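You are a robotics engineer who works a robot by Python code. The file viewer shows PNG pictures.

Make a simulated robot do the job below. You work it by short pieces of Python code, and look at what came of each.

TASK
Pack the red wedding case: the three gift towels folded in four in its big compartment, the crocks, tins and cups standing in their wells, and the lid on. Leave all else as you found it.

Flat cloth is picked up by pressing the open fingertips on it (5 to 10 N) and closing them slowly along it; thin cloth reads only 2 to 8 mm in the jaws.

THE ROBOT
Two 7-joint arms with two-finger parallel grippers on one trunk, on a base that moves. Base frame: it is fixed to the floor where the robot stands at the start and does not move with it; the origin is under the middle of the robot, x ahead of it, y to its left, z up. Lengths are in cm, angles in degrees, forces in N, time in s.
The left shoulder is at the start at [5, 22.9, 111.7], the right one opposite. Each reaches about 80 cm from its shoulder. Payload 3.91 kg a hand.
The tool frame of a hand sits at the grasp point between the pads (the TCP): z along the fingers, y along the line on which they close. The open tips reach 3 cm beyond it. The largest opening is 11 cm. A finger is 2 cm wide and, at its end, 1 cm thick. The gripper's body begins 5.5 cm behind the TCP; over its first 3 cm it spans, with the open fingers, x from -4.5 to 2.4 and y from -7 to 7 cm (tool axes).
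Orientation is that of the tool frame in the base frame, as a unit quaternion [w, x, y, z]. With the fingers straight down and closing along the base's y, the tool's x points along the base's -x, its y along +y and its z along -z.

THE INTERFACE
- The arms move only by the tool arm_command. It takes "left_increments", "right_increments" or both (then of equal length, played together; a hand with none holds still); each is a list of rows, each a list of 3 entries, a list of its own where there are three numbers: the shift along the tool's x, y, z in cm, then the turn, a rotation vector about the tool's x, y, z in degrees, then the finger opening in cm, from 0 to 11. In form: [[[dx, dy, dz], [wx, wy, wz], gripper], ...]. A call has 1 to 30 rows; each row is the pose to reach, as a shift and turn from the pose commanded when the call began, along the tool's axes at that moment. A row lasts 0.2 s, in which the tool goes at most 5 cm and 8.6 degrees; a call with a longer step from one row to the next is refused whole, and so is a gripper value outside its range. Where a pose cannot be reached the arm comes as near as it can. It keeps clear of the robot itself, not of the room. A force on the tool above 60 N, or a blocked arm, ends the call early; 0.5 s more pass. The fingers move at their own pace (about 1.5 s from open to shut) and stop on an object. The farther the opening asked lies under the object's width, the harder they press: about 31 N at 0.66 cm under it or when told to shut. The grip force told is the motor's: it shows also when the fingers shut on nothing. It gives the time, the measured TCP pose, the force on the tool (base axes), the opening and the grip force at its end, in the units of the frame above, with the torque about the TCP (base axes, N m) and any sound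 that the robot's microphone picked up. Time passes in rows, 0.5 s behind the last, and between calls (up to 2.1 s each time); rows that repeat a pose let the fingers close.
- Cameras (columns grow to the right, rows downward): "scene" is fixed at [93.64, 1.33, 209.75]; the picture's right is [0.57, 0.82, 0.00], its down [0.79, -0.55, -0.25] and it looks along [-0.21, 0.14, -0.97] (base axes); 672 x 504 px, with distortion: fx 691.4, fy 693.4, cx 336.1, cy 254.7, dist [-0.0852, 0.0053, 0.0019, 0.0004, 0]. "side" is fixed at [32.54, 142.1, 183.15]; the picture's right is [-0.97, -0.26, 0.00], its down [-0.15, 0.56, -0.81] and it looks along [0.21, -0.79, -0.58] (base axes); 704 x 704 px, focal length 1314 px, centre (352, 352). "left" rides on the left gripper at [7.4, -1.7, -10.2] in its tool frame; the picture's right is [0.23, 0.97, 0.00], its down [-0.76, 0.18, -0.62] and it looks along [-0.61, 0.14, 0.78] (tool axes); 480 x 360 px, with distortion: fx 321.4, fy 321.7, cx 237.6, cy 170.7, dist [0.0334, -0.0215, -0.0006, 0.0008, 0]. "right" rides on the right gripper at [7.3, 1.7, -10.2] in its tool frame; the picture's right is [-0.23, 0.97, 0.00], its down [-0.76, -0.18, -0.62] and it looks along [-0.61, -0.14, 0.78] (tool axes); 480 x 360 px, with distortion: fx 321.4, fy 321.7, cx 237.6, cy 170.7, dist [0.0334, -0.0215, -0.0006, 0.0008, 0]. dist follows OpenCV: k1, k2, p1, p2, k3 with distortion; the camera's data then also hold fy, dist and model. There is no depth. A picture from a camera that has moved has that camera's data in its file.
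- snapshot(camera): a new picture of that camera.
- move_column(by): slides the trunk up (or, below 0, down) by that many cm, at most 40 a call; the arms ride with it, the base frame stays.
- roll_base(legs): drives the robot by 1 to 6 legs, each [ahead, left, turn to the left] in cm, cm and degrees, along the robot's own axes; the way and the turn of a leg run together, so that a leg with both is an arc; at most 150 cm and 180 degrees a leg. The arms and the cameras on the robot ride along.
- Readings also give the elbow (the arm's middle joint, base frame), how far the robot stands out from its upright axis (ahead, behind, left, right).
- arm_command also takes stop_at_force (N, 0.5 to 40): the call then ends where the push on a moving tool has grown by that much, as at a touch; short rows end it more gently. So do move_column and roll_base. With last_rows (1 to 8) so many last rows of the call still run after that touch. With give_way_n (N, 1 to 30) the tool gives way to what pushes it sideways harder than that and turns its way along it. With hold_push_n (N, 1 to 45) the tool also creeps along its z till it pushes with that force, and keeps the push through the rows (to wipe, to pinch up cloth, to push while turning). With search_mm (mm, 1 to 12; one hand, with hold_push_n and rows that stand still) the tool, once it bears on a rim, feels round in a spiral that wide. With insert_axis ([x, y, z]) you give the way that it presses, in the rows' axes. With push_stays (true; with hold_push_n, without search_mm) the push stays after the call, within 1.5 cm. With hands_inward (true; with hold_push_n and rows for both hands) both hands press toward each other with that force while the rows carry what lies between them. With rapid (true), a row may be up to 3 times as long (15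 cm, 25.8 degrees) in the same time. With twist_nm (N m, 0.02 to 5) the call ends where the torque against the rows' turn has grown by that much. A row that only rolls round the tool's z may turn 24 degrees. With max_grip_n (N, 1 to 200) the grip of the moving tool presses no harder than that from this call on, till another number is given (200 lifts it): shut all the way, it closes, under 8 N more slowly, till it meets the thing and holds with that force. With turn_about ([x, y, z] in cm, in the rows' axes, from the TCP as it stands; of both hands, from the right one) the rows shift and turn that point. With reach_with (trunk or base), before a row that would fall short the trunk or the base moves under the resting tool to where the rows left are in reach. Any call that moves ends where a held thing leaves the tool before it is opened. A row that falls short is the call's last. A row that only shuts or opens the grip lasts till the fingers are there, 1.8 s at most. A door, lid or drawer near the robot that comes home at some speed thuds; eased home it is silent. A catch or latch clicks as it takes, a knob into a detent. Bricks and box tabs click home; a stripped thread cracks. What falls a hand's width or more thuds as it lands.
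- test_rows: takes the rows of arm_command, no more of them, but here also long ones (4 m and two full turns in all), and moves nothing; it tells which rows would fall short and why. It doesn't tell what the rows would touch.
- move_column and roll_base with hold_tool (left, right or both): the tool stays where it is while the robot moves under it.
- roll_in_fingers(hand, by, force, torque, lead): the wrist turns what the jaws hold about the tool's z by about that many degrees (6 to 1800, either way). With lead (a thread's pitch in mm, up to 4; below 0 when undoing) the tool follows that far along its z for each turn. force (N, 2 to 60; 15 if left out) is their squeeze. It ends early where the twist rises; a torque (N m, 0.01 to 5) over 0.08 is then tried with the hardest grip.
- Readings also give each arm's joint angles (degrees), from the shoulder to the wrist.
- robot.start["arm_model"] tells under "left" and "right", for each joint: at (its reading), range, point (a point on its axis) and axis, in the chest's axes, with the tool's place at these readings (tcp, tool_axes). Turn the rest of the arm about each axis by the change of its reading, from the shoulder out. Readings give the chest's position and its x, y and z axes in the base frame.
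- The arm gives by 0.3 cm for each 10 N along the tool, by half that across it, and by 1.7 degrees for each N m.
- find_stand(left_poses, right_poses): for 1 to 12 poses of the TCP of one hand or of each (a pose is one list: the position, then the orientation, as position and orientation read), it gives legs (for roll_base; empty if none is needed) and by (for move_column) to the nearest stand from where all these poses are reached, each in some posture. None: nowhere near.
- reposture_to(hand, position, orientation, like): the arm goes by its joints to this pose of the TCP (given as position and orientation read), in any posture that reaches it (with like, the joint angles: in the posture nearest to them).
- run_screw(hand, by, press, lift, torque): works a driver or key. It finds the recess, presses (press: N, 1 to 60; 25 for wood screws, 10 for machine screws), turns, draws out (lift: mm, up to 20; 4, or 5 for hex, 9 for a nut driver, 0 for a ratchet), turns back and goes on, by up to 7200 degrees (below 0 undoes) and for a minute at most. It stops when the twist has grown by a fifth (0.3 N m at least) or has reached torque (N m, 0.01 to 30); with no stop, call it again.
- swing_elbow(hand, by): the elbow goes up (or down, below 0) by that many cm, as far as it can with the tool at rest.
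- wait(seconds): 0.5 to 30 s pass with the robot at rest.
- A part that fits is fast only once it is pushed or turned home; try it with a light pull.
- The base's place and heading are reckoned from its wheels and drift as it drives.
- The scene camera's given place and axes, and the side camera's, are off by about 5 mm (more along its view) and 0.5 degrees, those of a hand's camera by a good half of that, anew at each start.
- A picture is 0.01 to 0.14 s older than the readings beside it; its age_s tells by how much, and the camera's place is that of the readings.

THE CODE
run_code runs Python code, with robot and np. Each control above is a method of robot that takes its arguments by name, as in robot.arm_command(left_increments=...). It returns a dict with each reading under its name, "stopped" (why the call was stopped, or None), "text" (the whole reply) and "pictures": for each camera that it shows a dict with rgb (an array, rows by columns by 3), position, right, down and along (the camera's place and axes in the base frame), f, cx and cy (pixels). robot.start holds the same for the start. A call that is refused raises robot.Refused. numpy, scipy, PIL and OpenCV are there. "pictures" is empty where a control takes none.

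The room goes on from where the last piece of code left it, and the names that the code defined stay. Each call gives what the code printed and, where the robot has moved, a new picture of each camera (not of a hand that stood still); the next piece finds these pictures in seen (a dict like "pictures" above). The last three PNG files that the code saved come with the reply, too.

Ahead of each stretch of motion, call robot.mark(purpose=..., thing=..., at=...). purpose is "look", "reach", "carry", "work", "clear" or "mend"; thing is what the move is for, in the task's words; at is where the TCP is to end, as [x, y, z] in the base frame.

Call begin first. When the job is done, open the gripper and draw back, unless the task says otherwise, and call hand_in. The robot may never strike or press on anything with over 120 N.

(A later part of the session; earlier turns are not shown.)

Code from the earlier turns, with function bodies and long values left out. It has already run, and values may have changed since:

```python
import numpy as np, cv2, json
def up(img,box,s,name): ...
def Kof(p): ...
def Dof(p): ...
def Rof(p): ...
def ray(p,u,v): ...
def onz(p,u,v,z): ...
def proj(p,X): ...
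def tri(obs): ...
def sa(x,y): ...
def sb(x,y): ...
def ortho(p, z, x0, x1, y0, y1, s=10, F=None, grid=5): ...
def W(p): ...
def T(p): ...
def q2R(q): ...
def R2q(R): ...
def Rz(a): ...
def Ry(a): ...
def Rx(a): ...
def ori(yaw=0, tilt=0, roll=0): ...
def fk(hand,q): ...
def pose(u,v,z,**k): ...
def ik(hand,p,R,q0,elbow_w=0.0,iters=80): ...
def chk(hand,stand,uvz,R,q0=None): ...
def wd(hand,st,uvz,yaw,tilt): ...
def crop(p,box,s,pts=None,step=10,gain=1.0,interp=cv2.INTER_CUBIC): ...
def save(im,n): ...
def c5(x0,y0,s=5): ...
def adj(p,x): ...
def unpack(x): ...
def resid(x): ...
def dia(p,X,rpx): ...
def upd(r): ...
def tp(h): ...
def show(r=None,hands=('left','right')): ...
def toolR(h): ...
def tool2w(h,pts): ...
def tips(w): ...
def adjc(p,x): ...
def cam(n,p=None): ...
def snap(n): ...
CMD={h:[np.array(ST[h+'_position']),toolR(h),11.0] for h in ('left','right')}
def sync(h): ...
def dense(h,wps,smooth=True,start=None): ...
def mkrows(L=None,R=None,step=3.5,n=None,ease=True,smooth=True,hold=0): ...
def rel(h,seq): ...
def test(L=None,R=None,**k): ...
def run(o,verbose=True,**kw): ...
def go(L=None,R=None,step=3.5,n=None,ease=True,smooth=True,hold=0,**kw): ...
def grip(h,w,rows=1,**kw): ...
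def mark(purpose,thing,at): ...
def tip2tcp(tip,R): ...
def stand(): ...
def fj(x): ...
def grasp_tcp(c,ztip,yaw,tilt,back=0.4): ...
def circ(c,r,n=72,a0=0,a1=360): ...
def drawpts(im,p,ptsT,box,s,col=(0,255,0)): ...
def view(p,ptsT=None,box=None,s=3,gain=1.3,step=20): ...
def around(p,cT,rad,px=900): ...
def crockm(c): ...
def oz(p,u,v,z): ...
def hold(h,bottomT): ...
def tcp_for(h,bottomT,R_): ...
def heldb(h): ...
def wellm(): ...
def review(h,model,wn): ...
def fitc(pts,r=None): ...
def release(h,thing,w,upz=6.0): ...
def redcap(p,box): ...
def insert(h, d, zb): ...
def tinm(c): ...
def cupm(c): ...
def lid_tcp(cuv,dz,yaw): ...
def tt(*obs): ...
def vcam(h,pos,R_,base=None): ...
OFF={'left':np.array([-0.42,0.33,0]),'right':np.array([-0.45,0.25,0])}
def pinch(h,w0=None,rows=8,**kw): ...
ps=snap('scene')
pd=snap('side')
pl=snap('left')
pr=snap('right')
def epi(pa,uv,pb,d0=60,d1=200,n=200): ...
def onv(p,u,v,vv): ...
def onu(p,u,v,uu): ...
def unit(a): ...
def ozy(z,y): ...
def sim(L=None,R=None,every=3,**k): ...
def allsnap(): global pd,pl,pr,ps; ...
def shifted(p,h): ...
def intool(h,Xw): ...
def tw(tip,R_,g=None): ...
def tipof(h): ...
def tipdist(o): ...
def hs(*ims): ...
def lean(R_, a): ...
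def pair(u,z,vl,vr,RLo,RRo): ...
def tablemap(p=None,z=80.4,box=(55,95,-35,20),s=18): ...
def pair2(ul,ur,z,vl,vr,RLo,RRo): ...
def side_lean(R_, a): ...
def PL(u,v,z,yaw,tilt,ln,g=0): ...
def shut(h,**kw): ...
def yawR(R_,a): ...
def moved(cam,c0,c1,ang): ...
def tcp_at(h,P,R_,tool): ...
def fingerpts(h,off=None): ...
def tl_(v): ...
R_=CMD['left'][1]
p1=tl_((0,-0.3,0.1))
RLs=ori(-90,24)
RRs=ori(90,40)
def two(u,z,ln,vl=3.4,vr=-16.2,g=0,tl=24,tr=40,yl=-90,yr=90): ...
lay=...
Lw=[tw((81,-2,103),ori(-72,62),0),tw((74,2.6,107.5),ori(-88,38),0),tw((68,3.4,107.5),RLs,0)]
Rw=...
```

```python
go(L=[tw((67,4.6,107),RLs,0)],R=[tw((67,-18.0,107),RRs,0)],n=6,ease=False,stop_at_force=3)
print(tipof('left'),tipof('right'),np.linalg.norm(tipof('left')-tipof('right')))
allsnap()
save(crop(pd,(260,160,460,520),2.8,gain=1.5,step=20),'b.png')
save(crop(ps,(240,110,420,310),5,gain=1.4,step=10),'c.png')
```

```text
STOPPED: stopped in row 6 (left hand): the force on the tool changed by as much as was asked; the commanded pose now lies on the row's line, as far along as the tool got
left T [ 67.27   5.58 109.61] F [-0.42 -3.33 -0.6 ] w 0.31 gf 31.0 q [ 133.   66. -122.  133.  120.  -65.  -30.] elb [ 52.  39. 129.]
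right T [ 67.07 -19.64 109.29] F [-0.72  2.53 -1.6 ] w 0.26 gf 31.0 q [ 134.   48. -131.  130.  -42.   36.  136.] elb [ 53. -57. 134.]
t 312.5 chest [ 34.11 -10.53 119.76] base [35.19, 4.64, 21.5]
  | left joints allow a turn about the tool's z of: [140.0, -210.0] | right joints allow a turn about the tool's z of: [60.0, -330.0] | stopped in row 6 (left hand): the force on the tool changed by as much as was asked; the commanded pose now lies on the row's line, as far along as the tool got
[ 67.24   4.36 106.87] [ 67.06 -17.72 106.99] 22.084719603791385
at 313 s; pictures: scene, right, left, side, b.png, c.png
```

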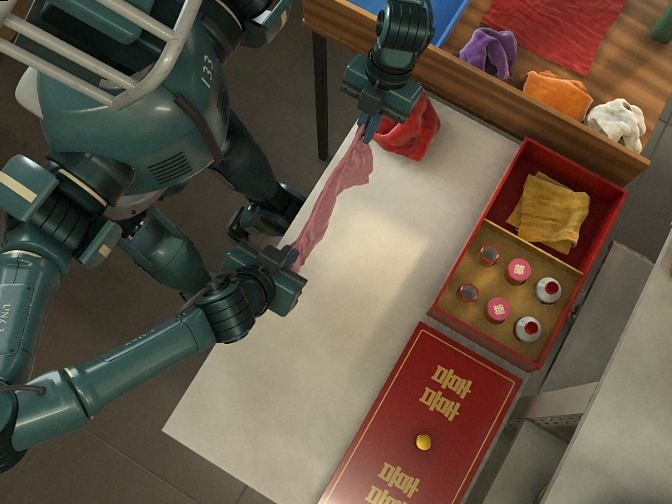

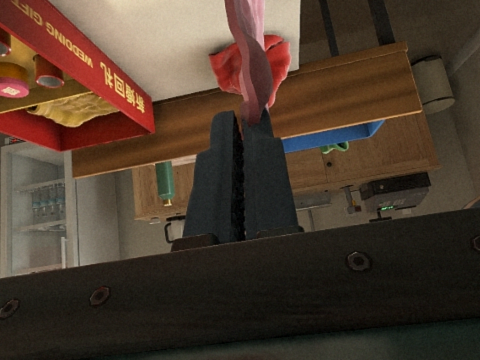

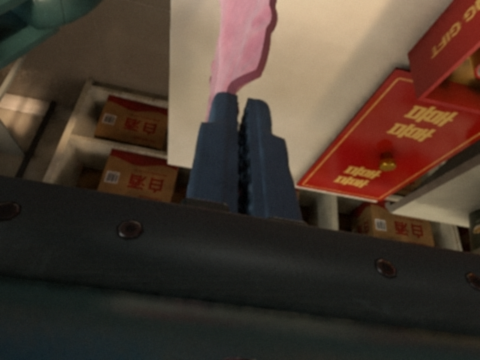

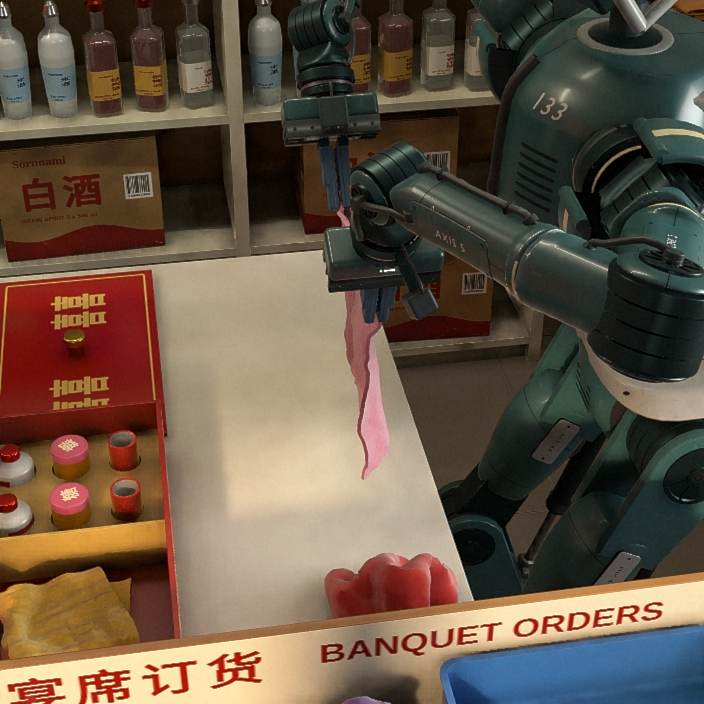

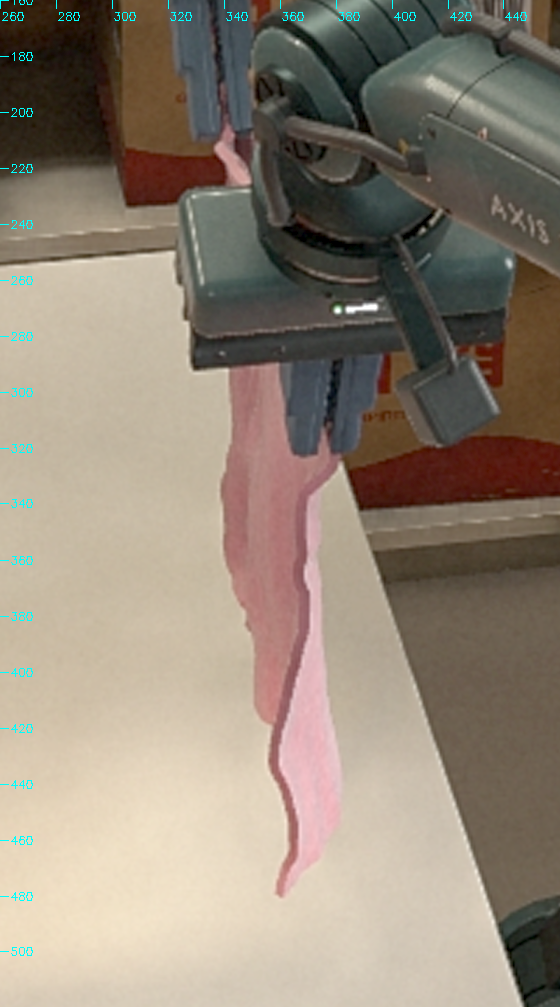

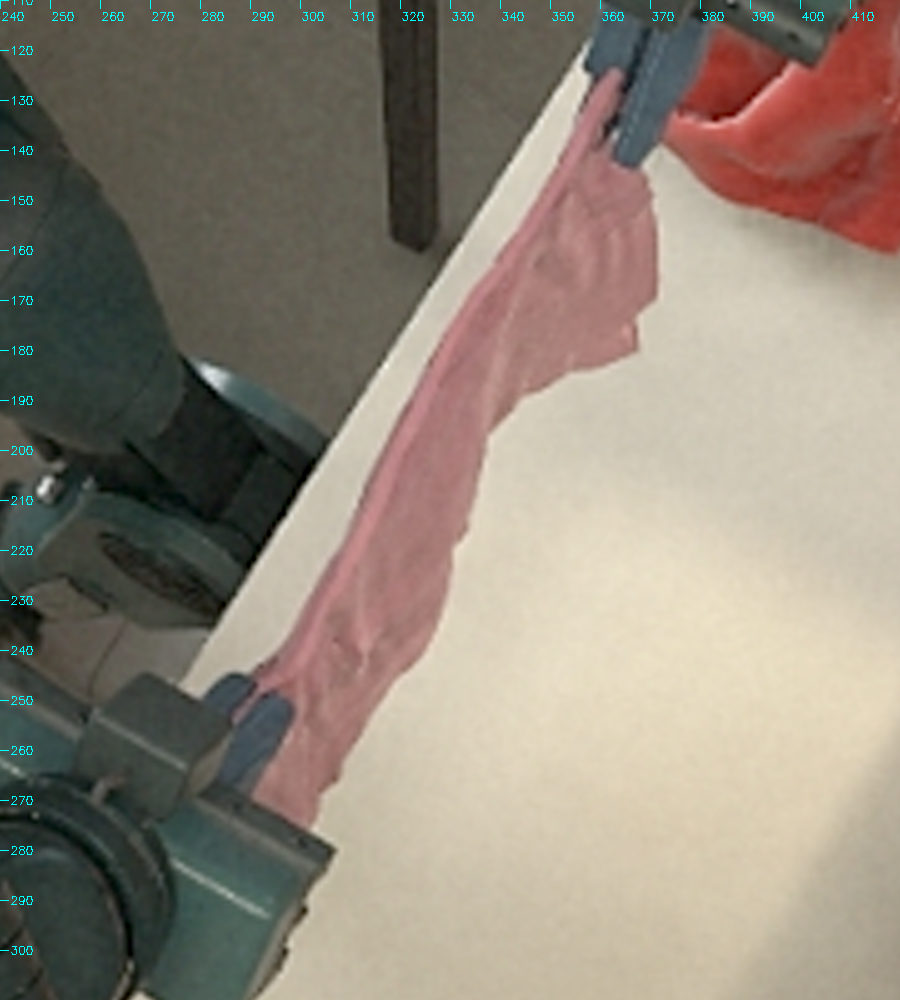

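```python
print(tt((pd,360,480),(ps,367,180)),onv(pd,357,418,-19.5))
def two(u,z,ln,vl=4.1,vr=-17.5,g=0,tl=24,tr=40,yl=-90,yr=90): return tw((u,vl,z),lean(ori(yl,tl),ln),g),tw((u,vr,z),lean(ori(yr,tr),ln),g)
lay=[two(66.3,104,0),two(69,100.8,0),two(74,96.5,0),two(80.5,91.5,0),two(85,88,0)]
for ln,tr in ((25,40),(18,40),(10,40),(18,32),(25,28)):
    fold=[two(81,90,ln*.2),two(76,88.8,ln*.6),two(72,85.6,ln*.9,tr=tr),two(69,81.8,ln,tr=tr)]
    print(ln,tr);r=test(L=[a for a,b in lay+fold],R=[b for a,b in lay+fold])
```

```text
(array([68.36,  5.42, 85.46]), [0.36, 0.36]) [ 64.66 -19.5   74.3 ]
25 40
test 15 rows: every row is in reach
18 40
test 15 rows: every row is in reach
10 40
test 15 rows: every row is in reach
18 32
test 15 rows: every row is in reach
25 28
test 16 rows: every row is in reach
at 314 s; pictures: scene, side
```

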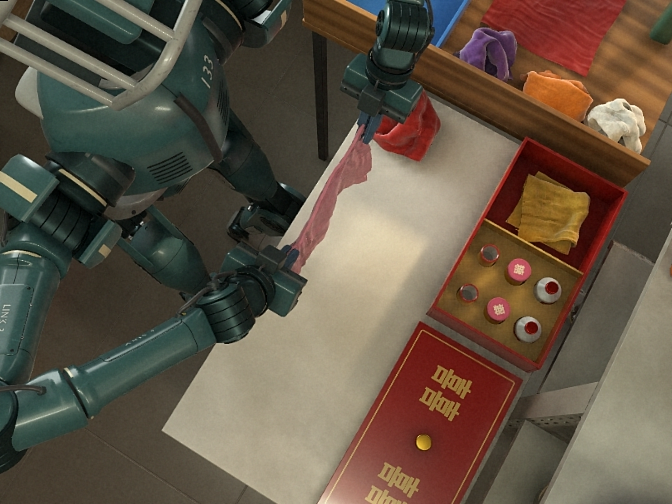

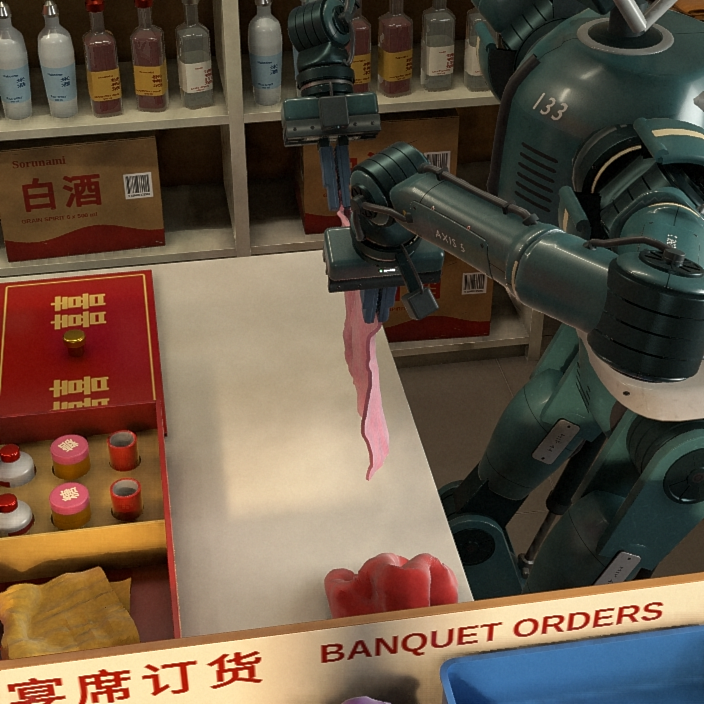

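```python
allsnap()
save(hs(crop(pd,(320,380,410,500),7,gain=1.5,step=10),crop(ps,(310,120,390,240),7,gain=1.4,step=10)),'b.png')
```

```text
at 314 s; pictures: b.png
```

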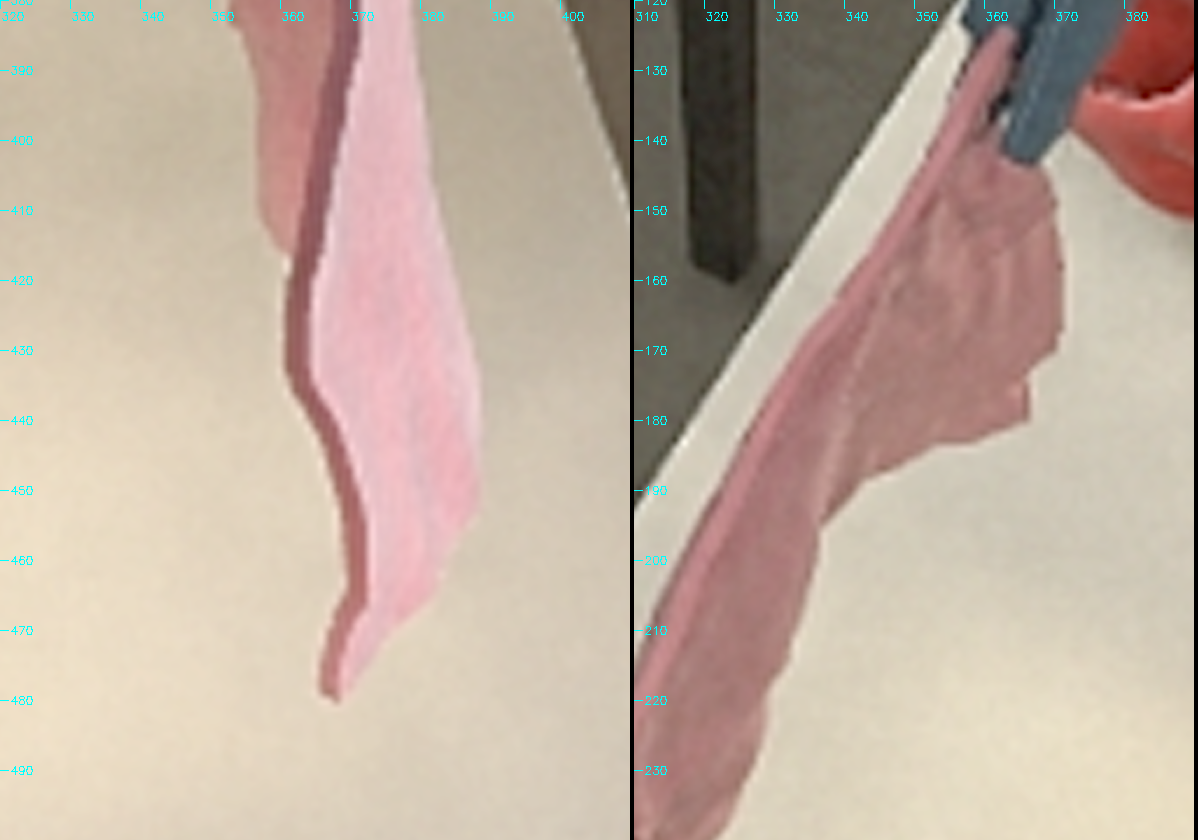

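```python
lay=[two(65.8,104.6,0),two(67.8,101.6,0),two(72.3,97.4,0),two(79,92,0),two(85.5,87.6,0)]
mark('work','pink towel',lay[-1][0][0])
go(L=[a for a,b in lay],R=[b for a,b in lay],step=2.2)
allsnap()
save(tablemap(ps,80.4,(56,94,-28,14),22),'a.png')
save(crop(pd,(180,340,440,560),4,gain=1.3,step=20),'b.png')
```

```text
left T [85.55  5.34 90.37] F [ 0.13 -1.16 -0.1 ] w 0.31 gf 31.3 q [  95.   43. -120.   88.  118.  -48.  -57.] elb [ 65.  31. 121.]
right T [ 85.5  -19.52  89.85] F [-0.74  0.78 -1.8 ] w 0.26 gf 31.4 q [  89.   30. -117.   78.  -40.   42.  106.] elb [ 65. -49. 118.]
t 317.6 chest [ 34.13 -10.53 119.74] base [35.18, 4.64, 21.5]
  | left joints allow a turn about the tool's z of: [120.0, -240.0] | right joints allow a turn about the tool's z of: [90.0, -290.0]
at 318 s; pictures: scene, right, left, side, a.png, b.png
```

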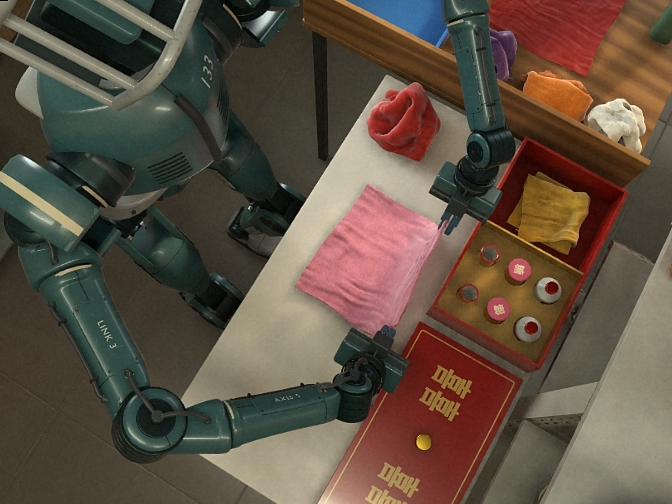

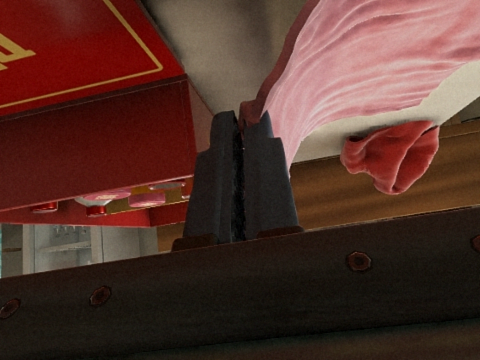

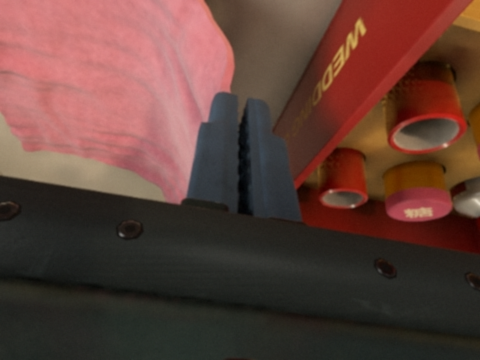

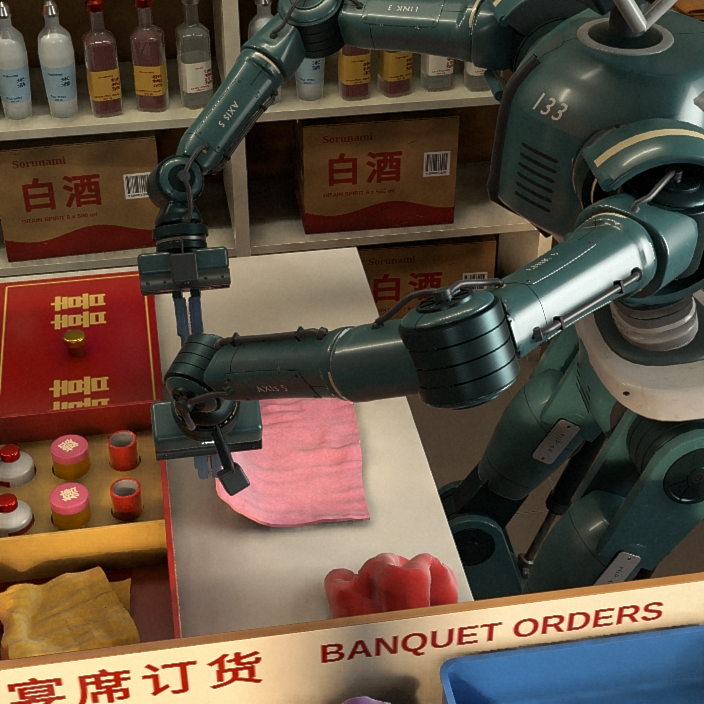

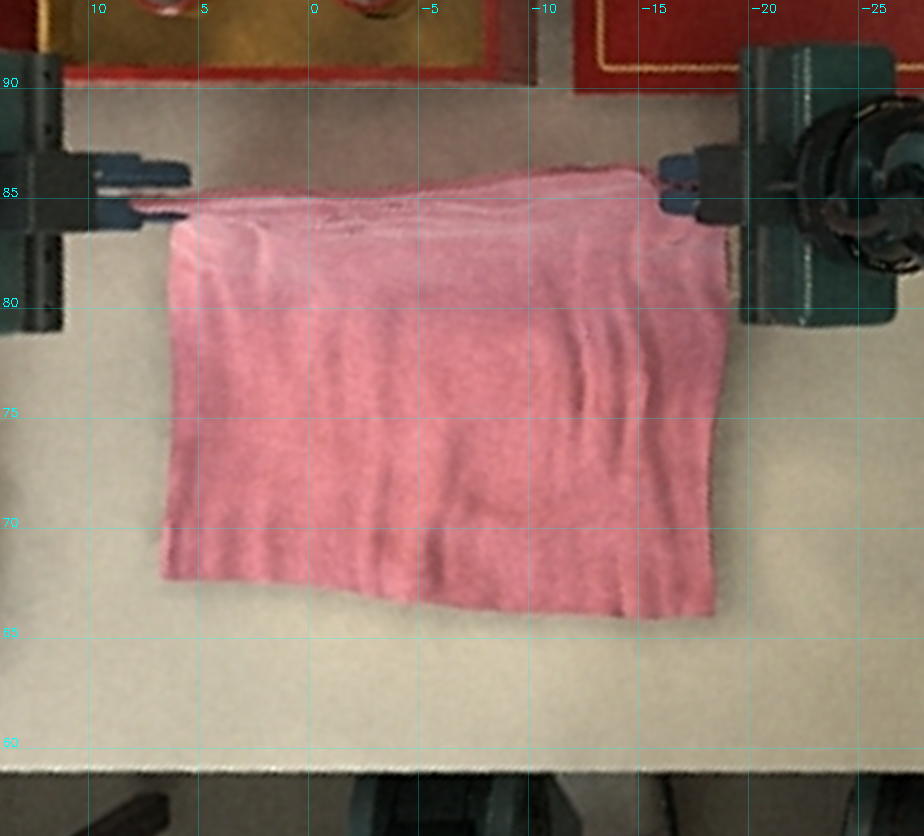

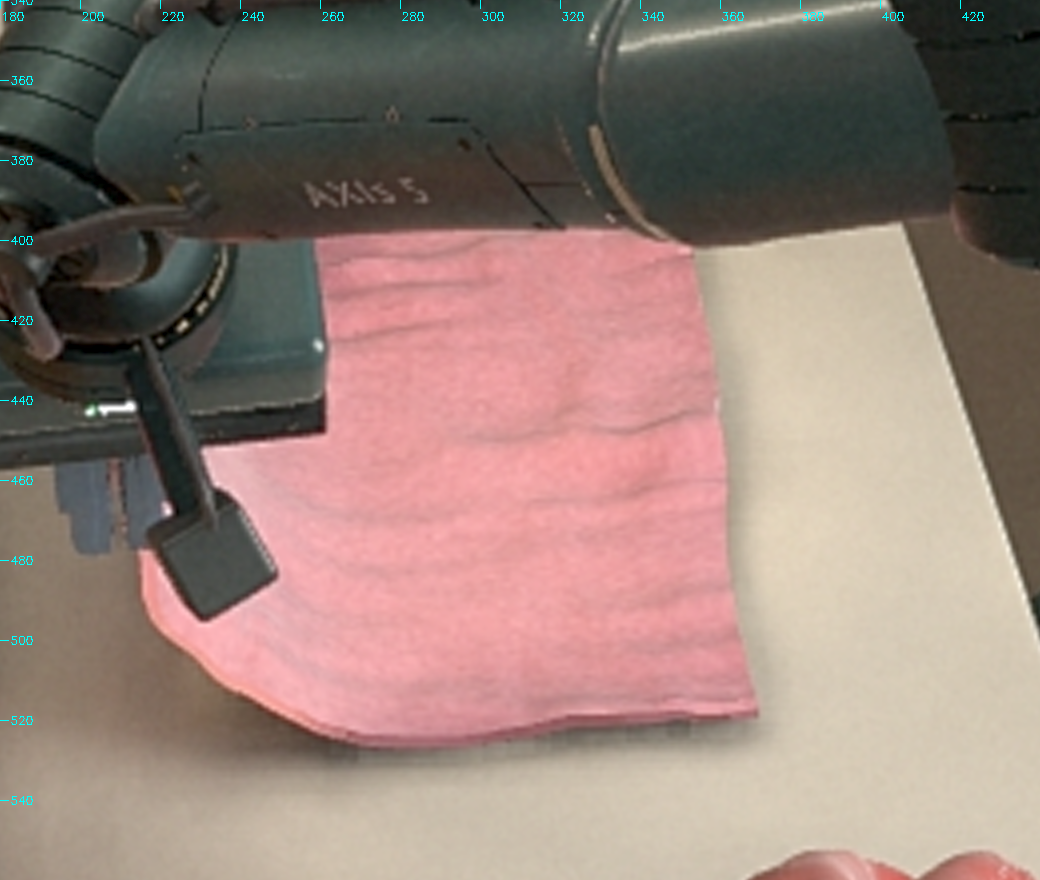

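```python
def two2(ul,ur,z,ln,vl=4.5,vr=-17.0,g=0,tl=24,tr=40,yl=-92,yr=88): return tw((ul,vl,z),lean(ori(yl,tl),ln),g),tw((ur,vr,z),lean(ori(yr,tr),ln),g)
fold=[two2(81,80.3,89.8,4,4.3,-17.2),two2(76.5,75,89,13,4.5,-16.9),two2(72.8,70.8,85.7,20,4.6,-16.7),two2(70.2,67.8,82.0,23,4.7,-16.6)]
r=test(L=[a for a,b in fold],R=[b for a,b in fold])
if 'every row' in r['text']:
    mark('work','pink towel',fold[-1][0][0])
    go(L=[a for a,b in fold],R=[b for a,b in fold],step=1.8)
    allsnap()
    save(tablemap(ps,80.8,(56,90,-28,14),22),'a.png')
    save(hs(view(pr,None,(80,0,440,240),2.6,1.5,20),view(pl,None,(40,0,400,240),2.6,1.5,20)),'b.png')
```

```text
test 8 rows: every row is in reach
left T [69.16  6.   84.55] F [ 0.32 -0.26 -0.4 ] w 0.29 gf 30.9 q [  77.   65. -122.  129.   29.  -36.   -2.] elb [ 56.  39. 116.]
right T [ 66.74 -18.63  84.01] F [-1.08  0.05 -2.2 ] w 0.26 gf 30.7 q [   8.   44.  -48.  124. -136.   49.  133.] elb [ 42. -54.  97.]
t 322.6 chest [ 34.13 -10.53 120.07] base [35.18, 4.64, 21.5]
  | left joints allow a turn about the tool's z of: [190.0, -260.0] | right joints allow a turn about the tool's z of: [80.0, -360.0]
at 323 s; pictures: scene, right, left, side, a.png, b.png
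```

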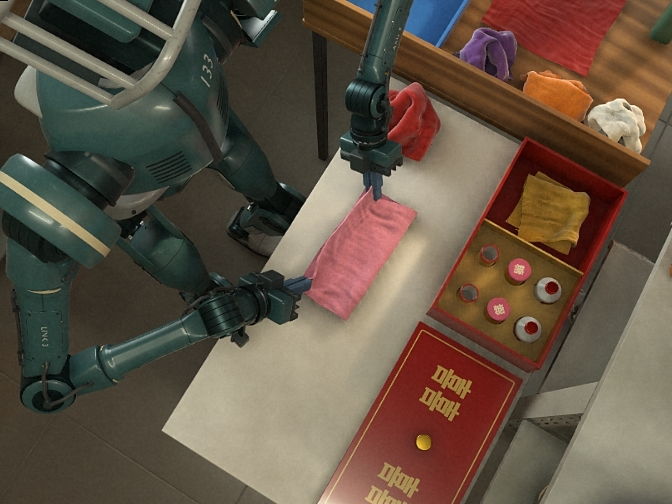

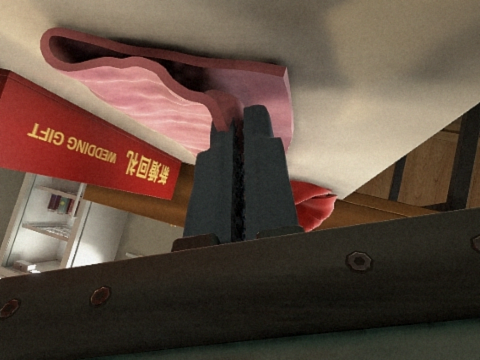

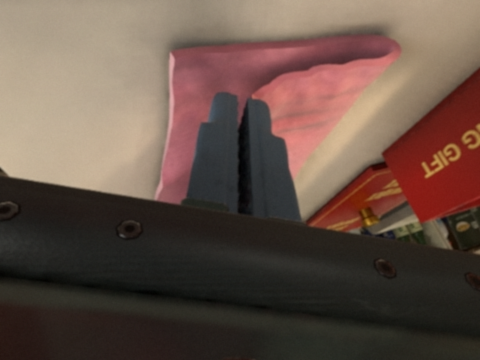

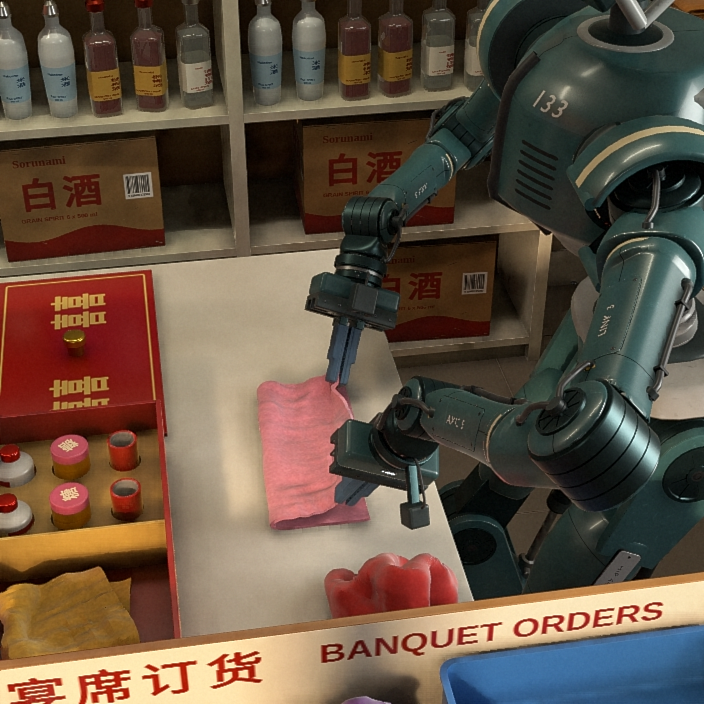

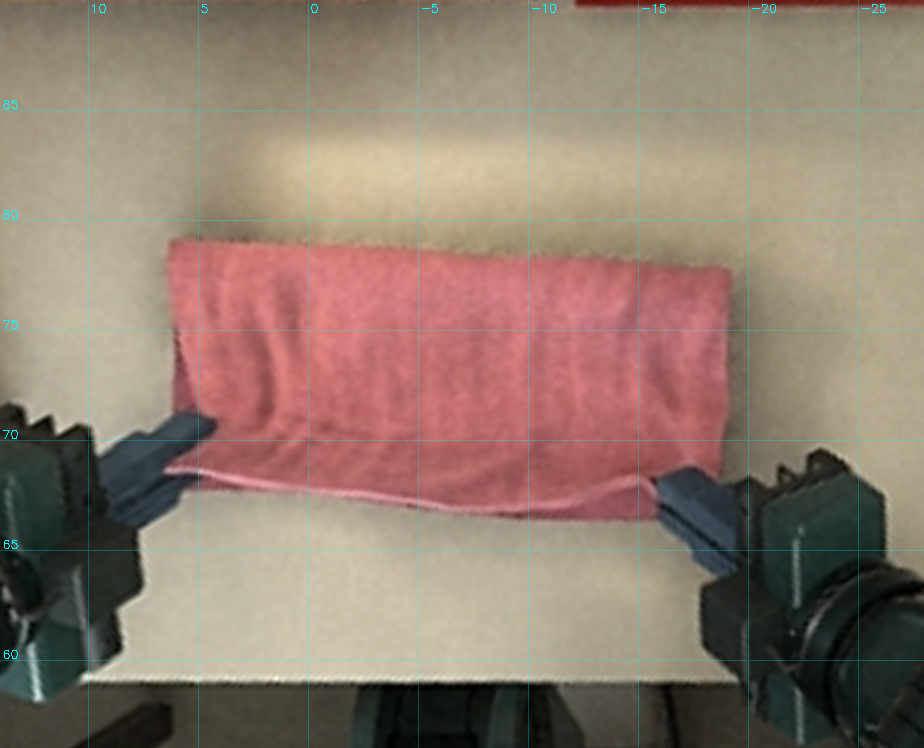

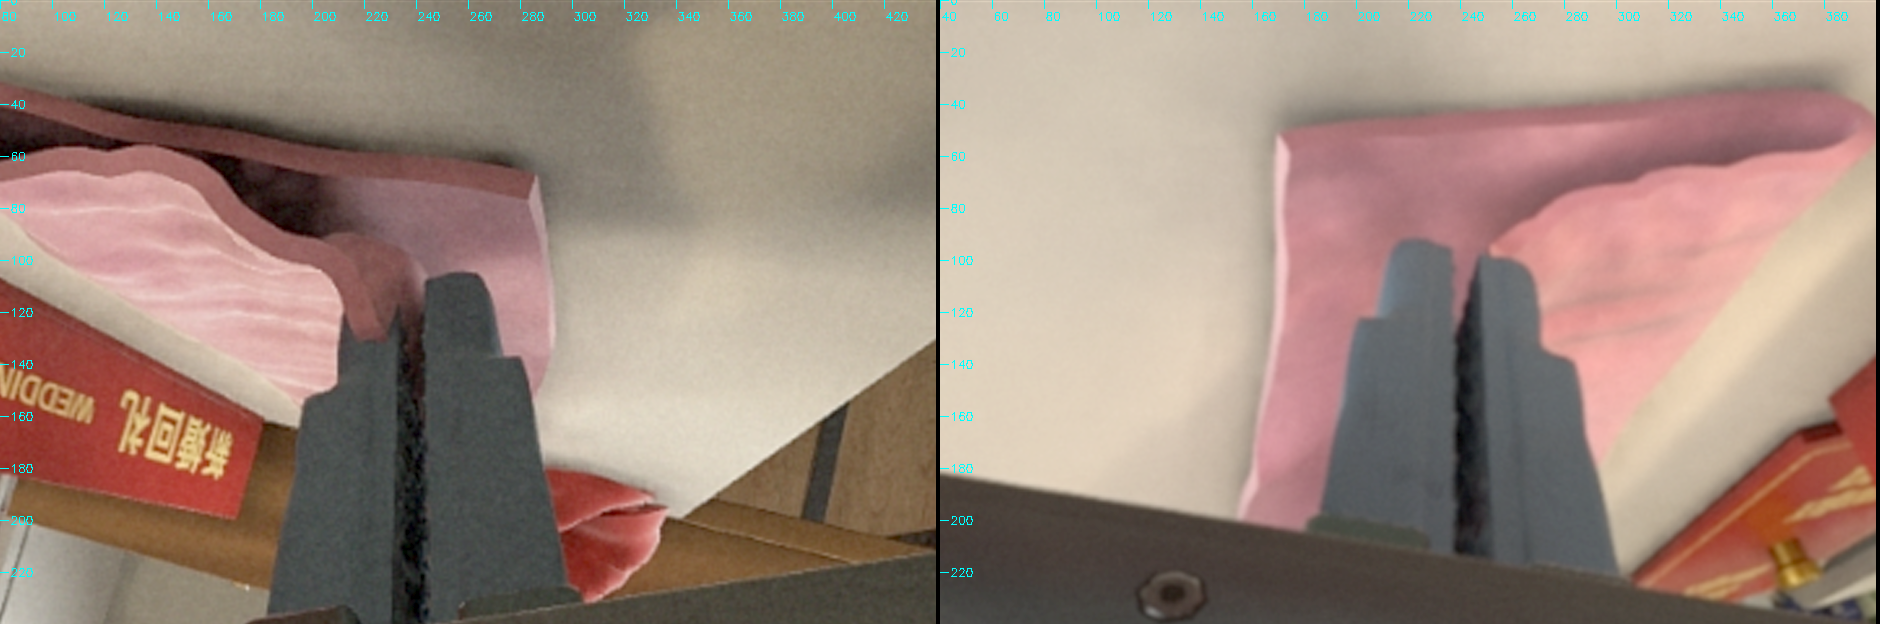

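```python
a1,b1=two2(69.8,67.4,82.2,23,5.0,-17.0,g=2.4)
a2,b2=two2(68.2,66.4,83.6,20,6.5,-19.5,g=2.6)
Lw=[a2,tw((68.5,5.5,88),ori(-70,14),3.6)]
Rw=[b2,tw((68.5,-25,89),lean(ori(88,52),10),3.4)]
r=test(L=[a1]+Lw,R=[b1]+Rw)
if 'every row' in r['text']:
    mark('clear','pink towel',Lw[-1][0])
    go(L=[a1],R=[b1],n=3,ease=False)
    go(L=Lw,R=Rw,step=1.8)
    allsnap()
    save(tablemap(ps,80.8,(56,90,-28,14),22),'a.png')
    save(hs(view(pr,None,(80,0,440,240),2.6,1.5,20),view(pl,None,(40,0,400,240),2.6,1.5,20)),'b.png')
```

```text
test 7 rows: every row is in reach
left T [68.77  6.31 84.79] F [ 0.1  -0.27 -0.4 ] w 2.35 gf 0.1 q [  77.   66. -122.  130.   29.  -36.   -2.] elb [ 55.  39. 116.]
right T [ 66.44 -19.11  84.2 ] F [-1.13  0.18 -2.2 ] w 2.42 gf 0.0 q [   8.   45.  -47.  125. -135.   48.  133.] elb [ 41. -55.  97.]
t 323.7 chest [ 34.11 -10.53 120.06] base [35.18, 4.64, 21.5]
  | left joints allow a turn about the tool's z of: [190.0, -260.0] | right joints allow a turn about the tool's z of: [80.0, -360.0]
left T [68.31  6.23 90.92] F [-0.35 -0.28 -0.2 ] w 3.52 gf 0.1 q [  92.   61. -116.  132.   72.  -58.    7.] elb [ 58.  38. 119.]
right T [ 68.09 -27.48  90.76] F [-1.15 -0.35 -2.8 ] w 3.3 gf 0.0 q [ 13.  62. -37. 120. -82.  50. 110.] elb [ 42. -61. 105.]
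t 326.5 chest [ 34.13 -10.53 119.74] base [35.18, 4.64, 21.5]
  | left joints allow a turn about the tool's z of: [180.0, -170.0] | right joints allow a turn about the tool's z of: [60.0, -280.0]
at 327 s; pictures: scene, right, left, side, a.png, b.png
```

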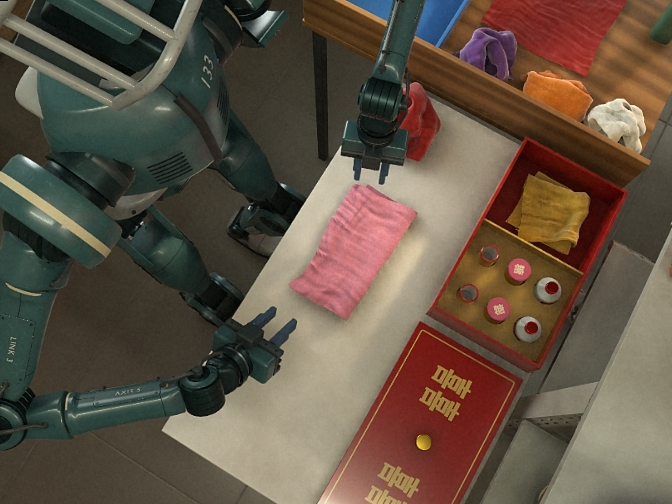

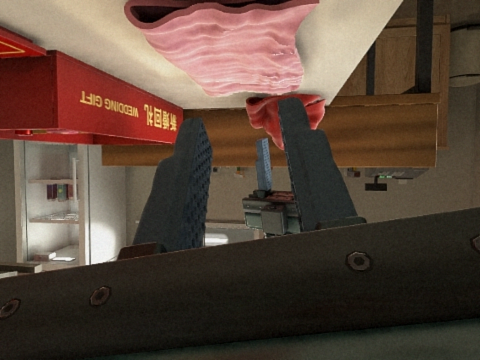

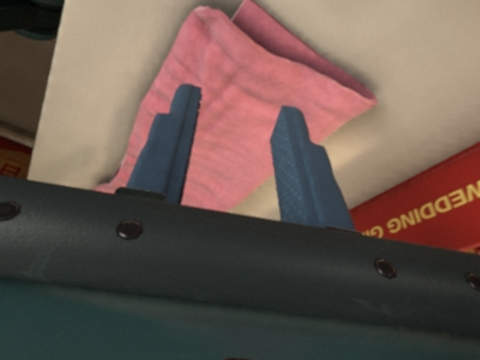

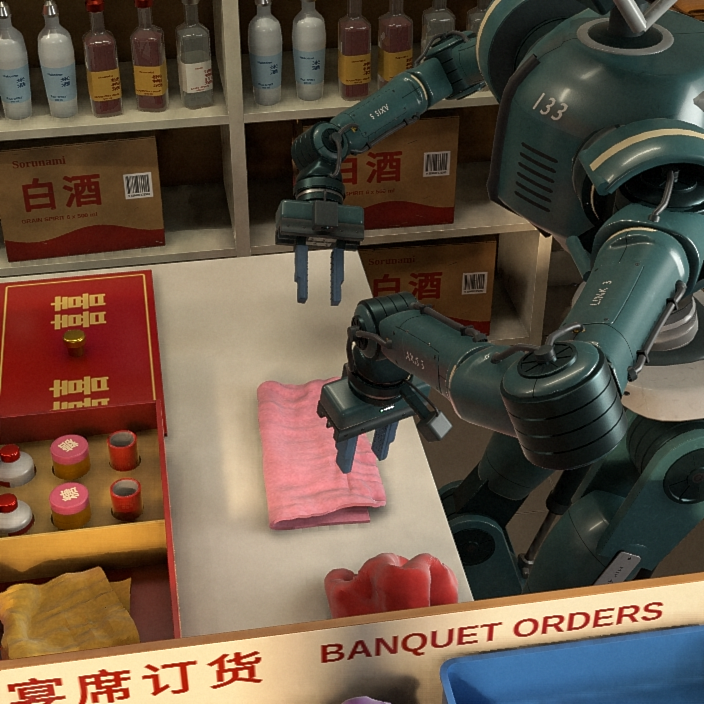

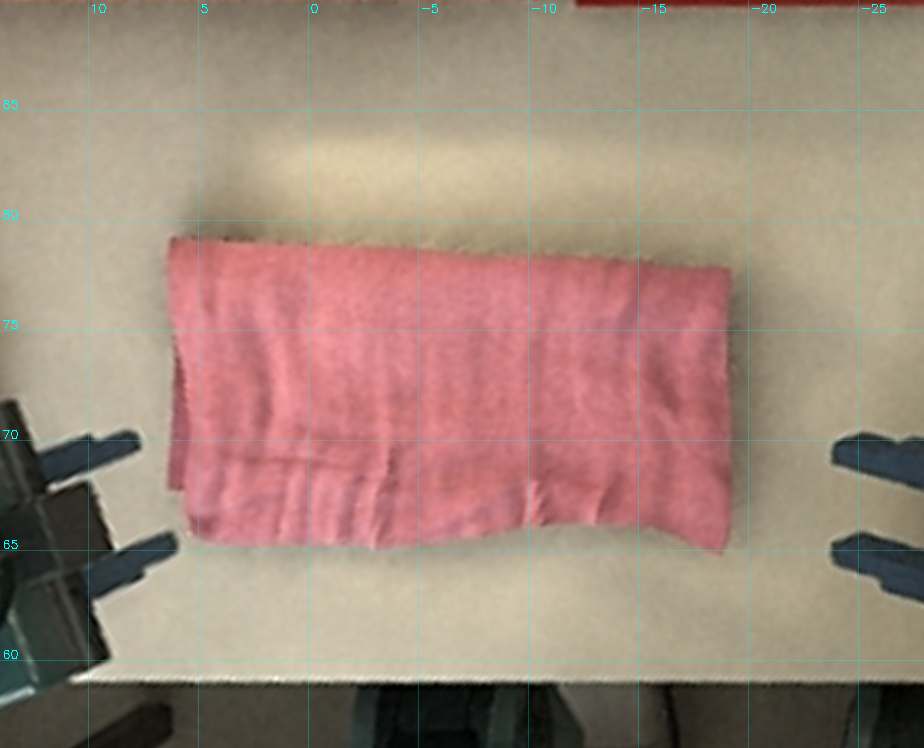

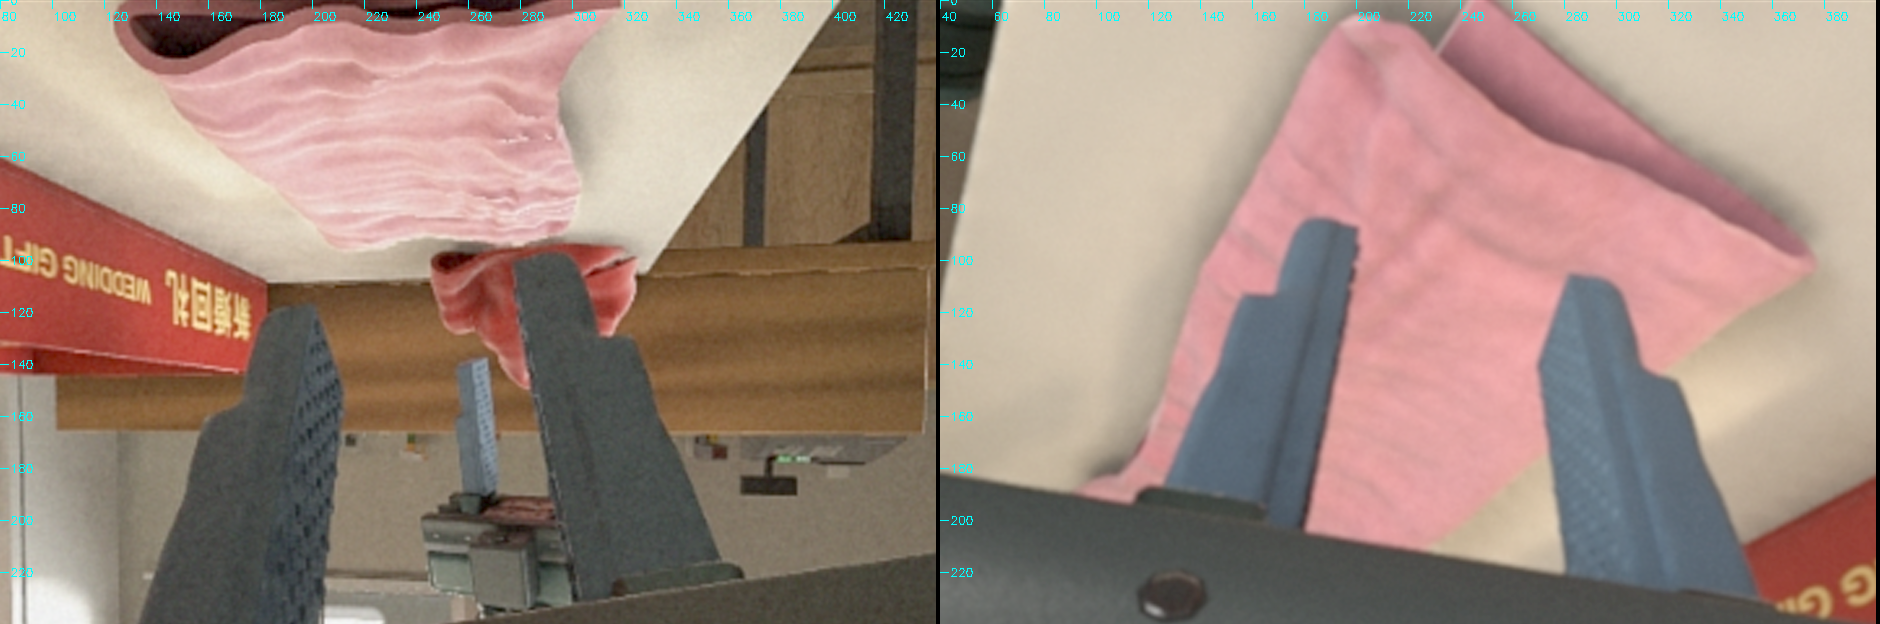

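```python
Rm=ori(-2.8,8)
c=np.array([72.5,-6.45,0])+OFF['left']
Lw=[tw([71,-1.5,87],ori(-30,10),5.0),tw([c[0],c[1]+0.2,83.8],Rm,5.2),tw([c[0],c[1],81.7],Rm,5.2)]
r=test(L=Lw)
mark('reach','pink towel',tip2tcp([c[0],c[1],80.5],Rm))
go(L=Lw,step=3)
go(L=[tw([c[0],c[1],80.0],Rm,5.2)],step=0.5,ease=False,stop_at_force=4)
shut('left',hold_push_n=7,max_grip_n=200)
print(tipof('left'))
allsnap()
save(crop(pl,(60,0,440,220),3,gain=1.5,step=20),'a.png')
save(tablemap(ps,80.8,(56,90,-28,14),18),'c.png')
```

```text
test 12 rows: every row is in reach
left T [71.79 -6.07 84.7 ] F [-0.03 -0.31 -0.1 ] w 5.3 gf 0.1 q [  77.   26. -108.  111.   62.  -73.   93.] elb [ 69.  23. 113.]
t 329.6 chest [ 34.13 -10.54 119.79] base [35.18, 4.64, 21.5]
  | left joints allow a turn about the tool's z of: [280.0, -140.0]
STOPPED: stopped in row 4 (left hand): the force on the tool changed by as much as was asked; the commanded pose now lies on the row's line, as far along as the tool got
left T [71.77 -6.09 83.46] F [-0.32  0.26  3.2 ] w 5.1 gf 0.0 q [  77.   26. -109.  110.   61.  -72.   93.] elb [ 69.  22. 112.]
t 331.1 chest [ 34.09 -10.54 119.75] base [35.18, 4.64, 21.5]
  | left joints allow a turn about the tool's z of: [280.0, -140.0] | stopped in row 4 (left hand): the force on the tool changed by as much as was asked; the commanded pose now lies on the row's line, as far along as the tool got
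left T [71.76 -6.13 83.52] F [-1.21 -1.21  7.7 ] w 0.99 gf 30.4 q [  77.   26. -109.  110.   61.  -72.   93.] elb [ 69.  22. 113.]
t 333.4 chest [ 34.07 -10.53 119.78] base [35.18, 4.64, 21.5]
  | left joints allow a turn about the tool's z of: [280.0, -140.0]
[72.18 -6.16 80.55]
at 333 s; pictures: scene, left, side, a.png, c.png
```

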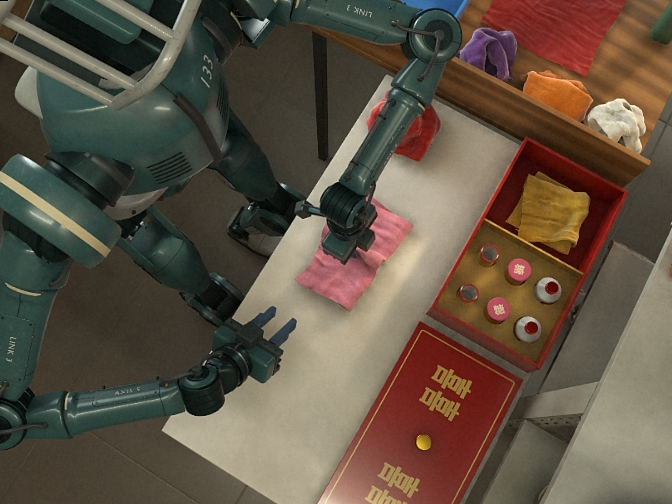

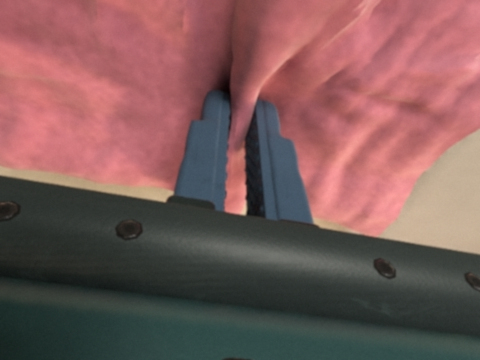

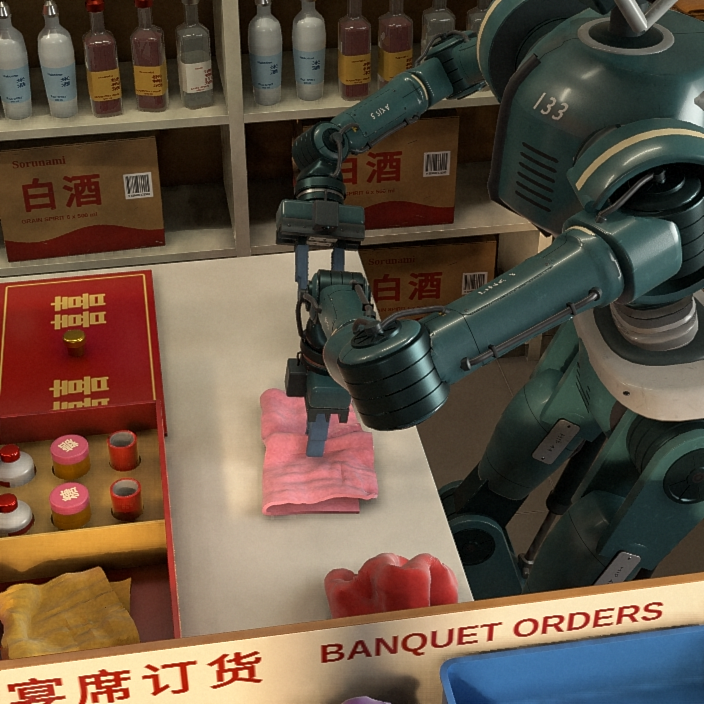

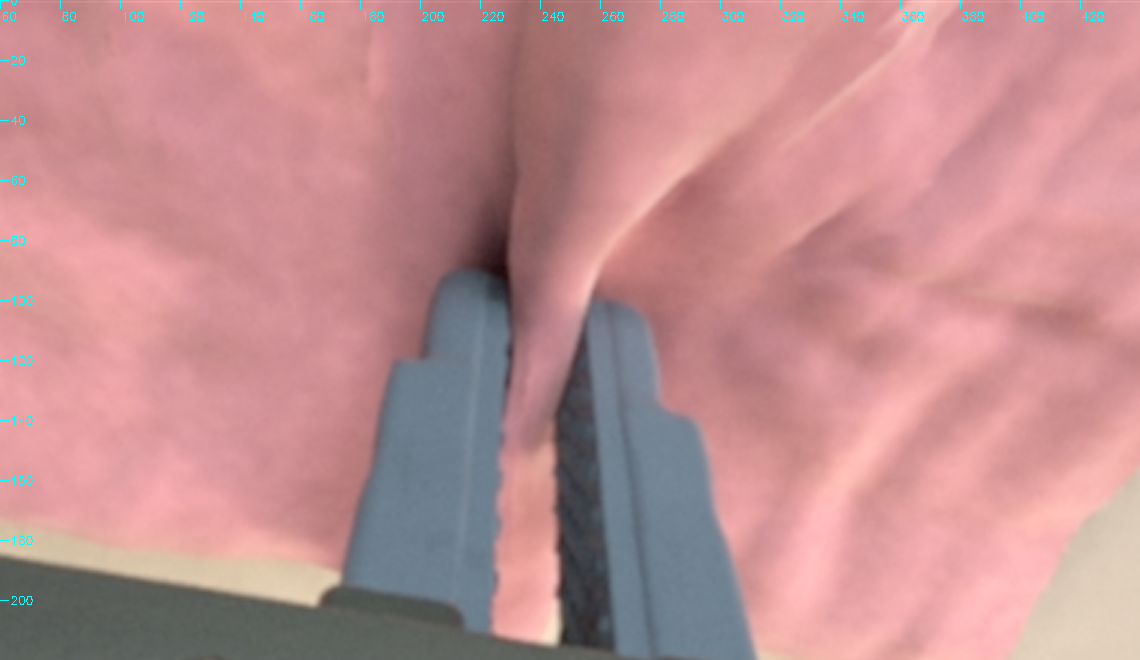

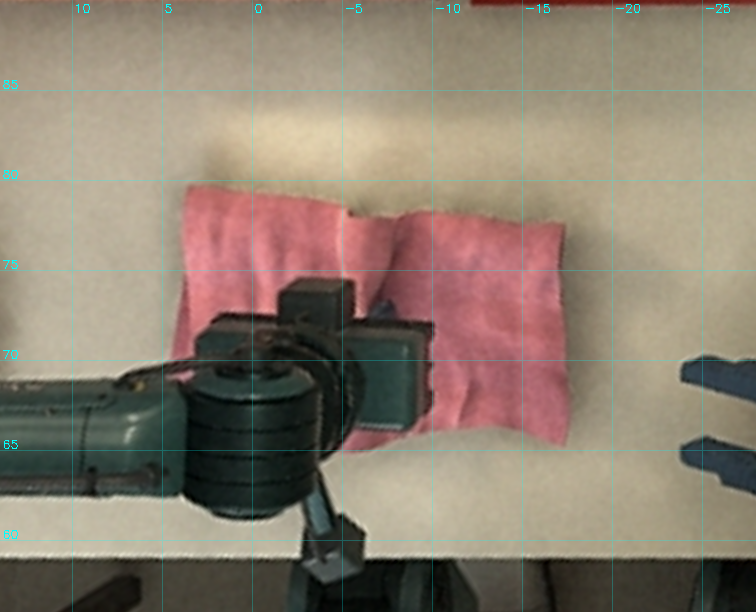

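```python
t0=tipof('left')
Lw=[tw(t0+[0,0,6],Rm,0),tw(t0+[0.6,0.8,13],Rm,0),PL(76,0,99,15,9,0),PL(79,9,100,55,10,0),PL(82,17,99.3,84,10,0),PL(86.5,19.6,97,88,10,0),PL(91.5,19.7,94.3,88,10,0),PL(95.5,19.7,91.3,88,10,4)]
r=test(L=Lw)
if 'every row' in r['text']:
    mark('carry','pink towel',PL(102,19.7,84.3,88,10,18)[0])
    go(L=Lw,step=2.6)
    allsnap()
    save(tablemap(ps,89,(78,114,4,34),24),'a.png')
    save(crop(pd,(0,380,300,680),3.3,gain=1.3,step=20),'b.png')
```

```text
test 22 rows: every row is in reach
left T [94.97 19.65 94.1 ] F [-0.06  0.36  0.1 ] w 0.86 gf 25.5 q [ 86.  38. -98.  64.  81. -81. 119.] elb [ 67.  28. 118.]
t 339.8 chest [ 34.11 -10.52 119.82] base [35.18, 4.64, 21.5]
  | left joints allow a turn about the tool's z of: [290.0, -50.0]
at 340 s; pictures: scene, left, side, a.png, b.png
```

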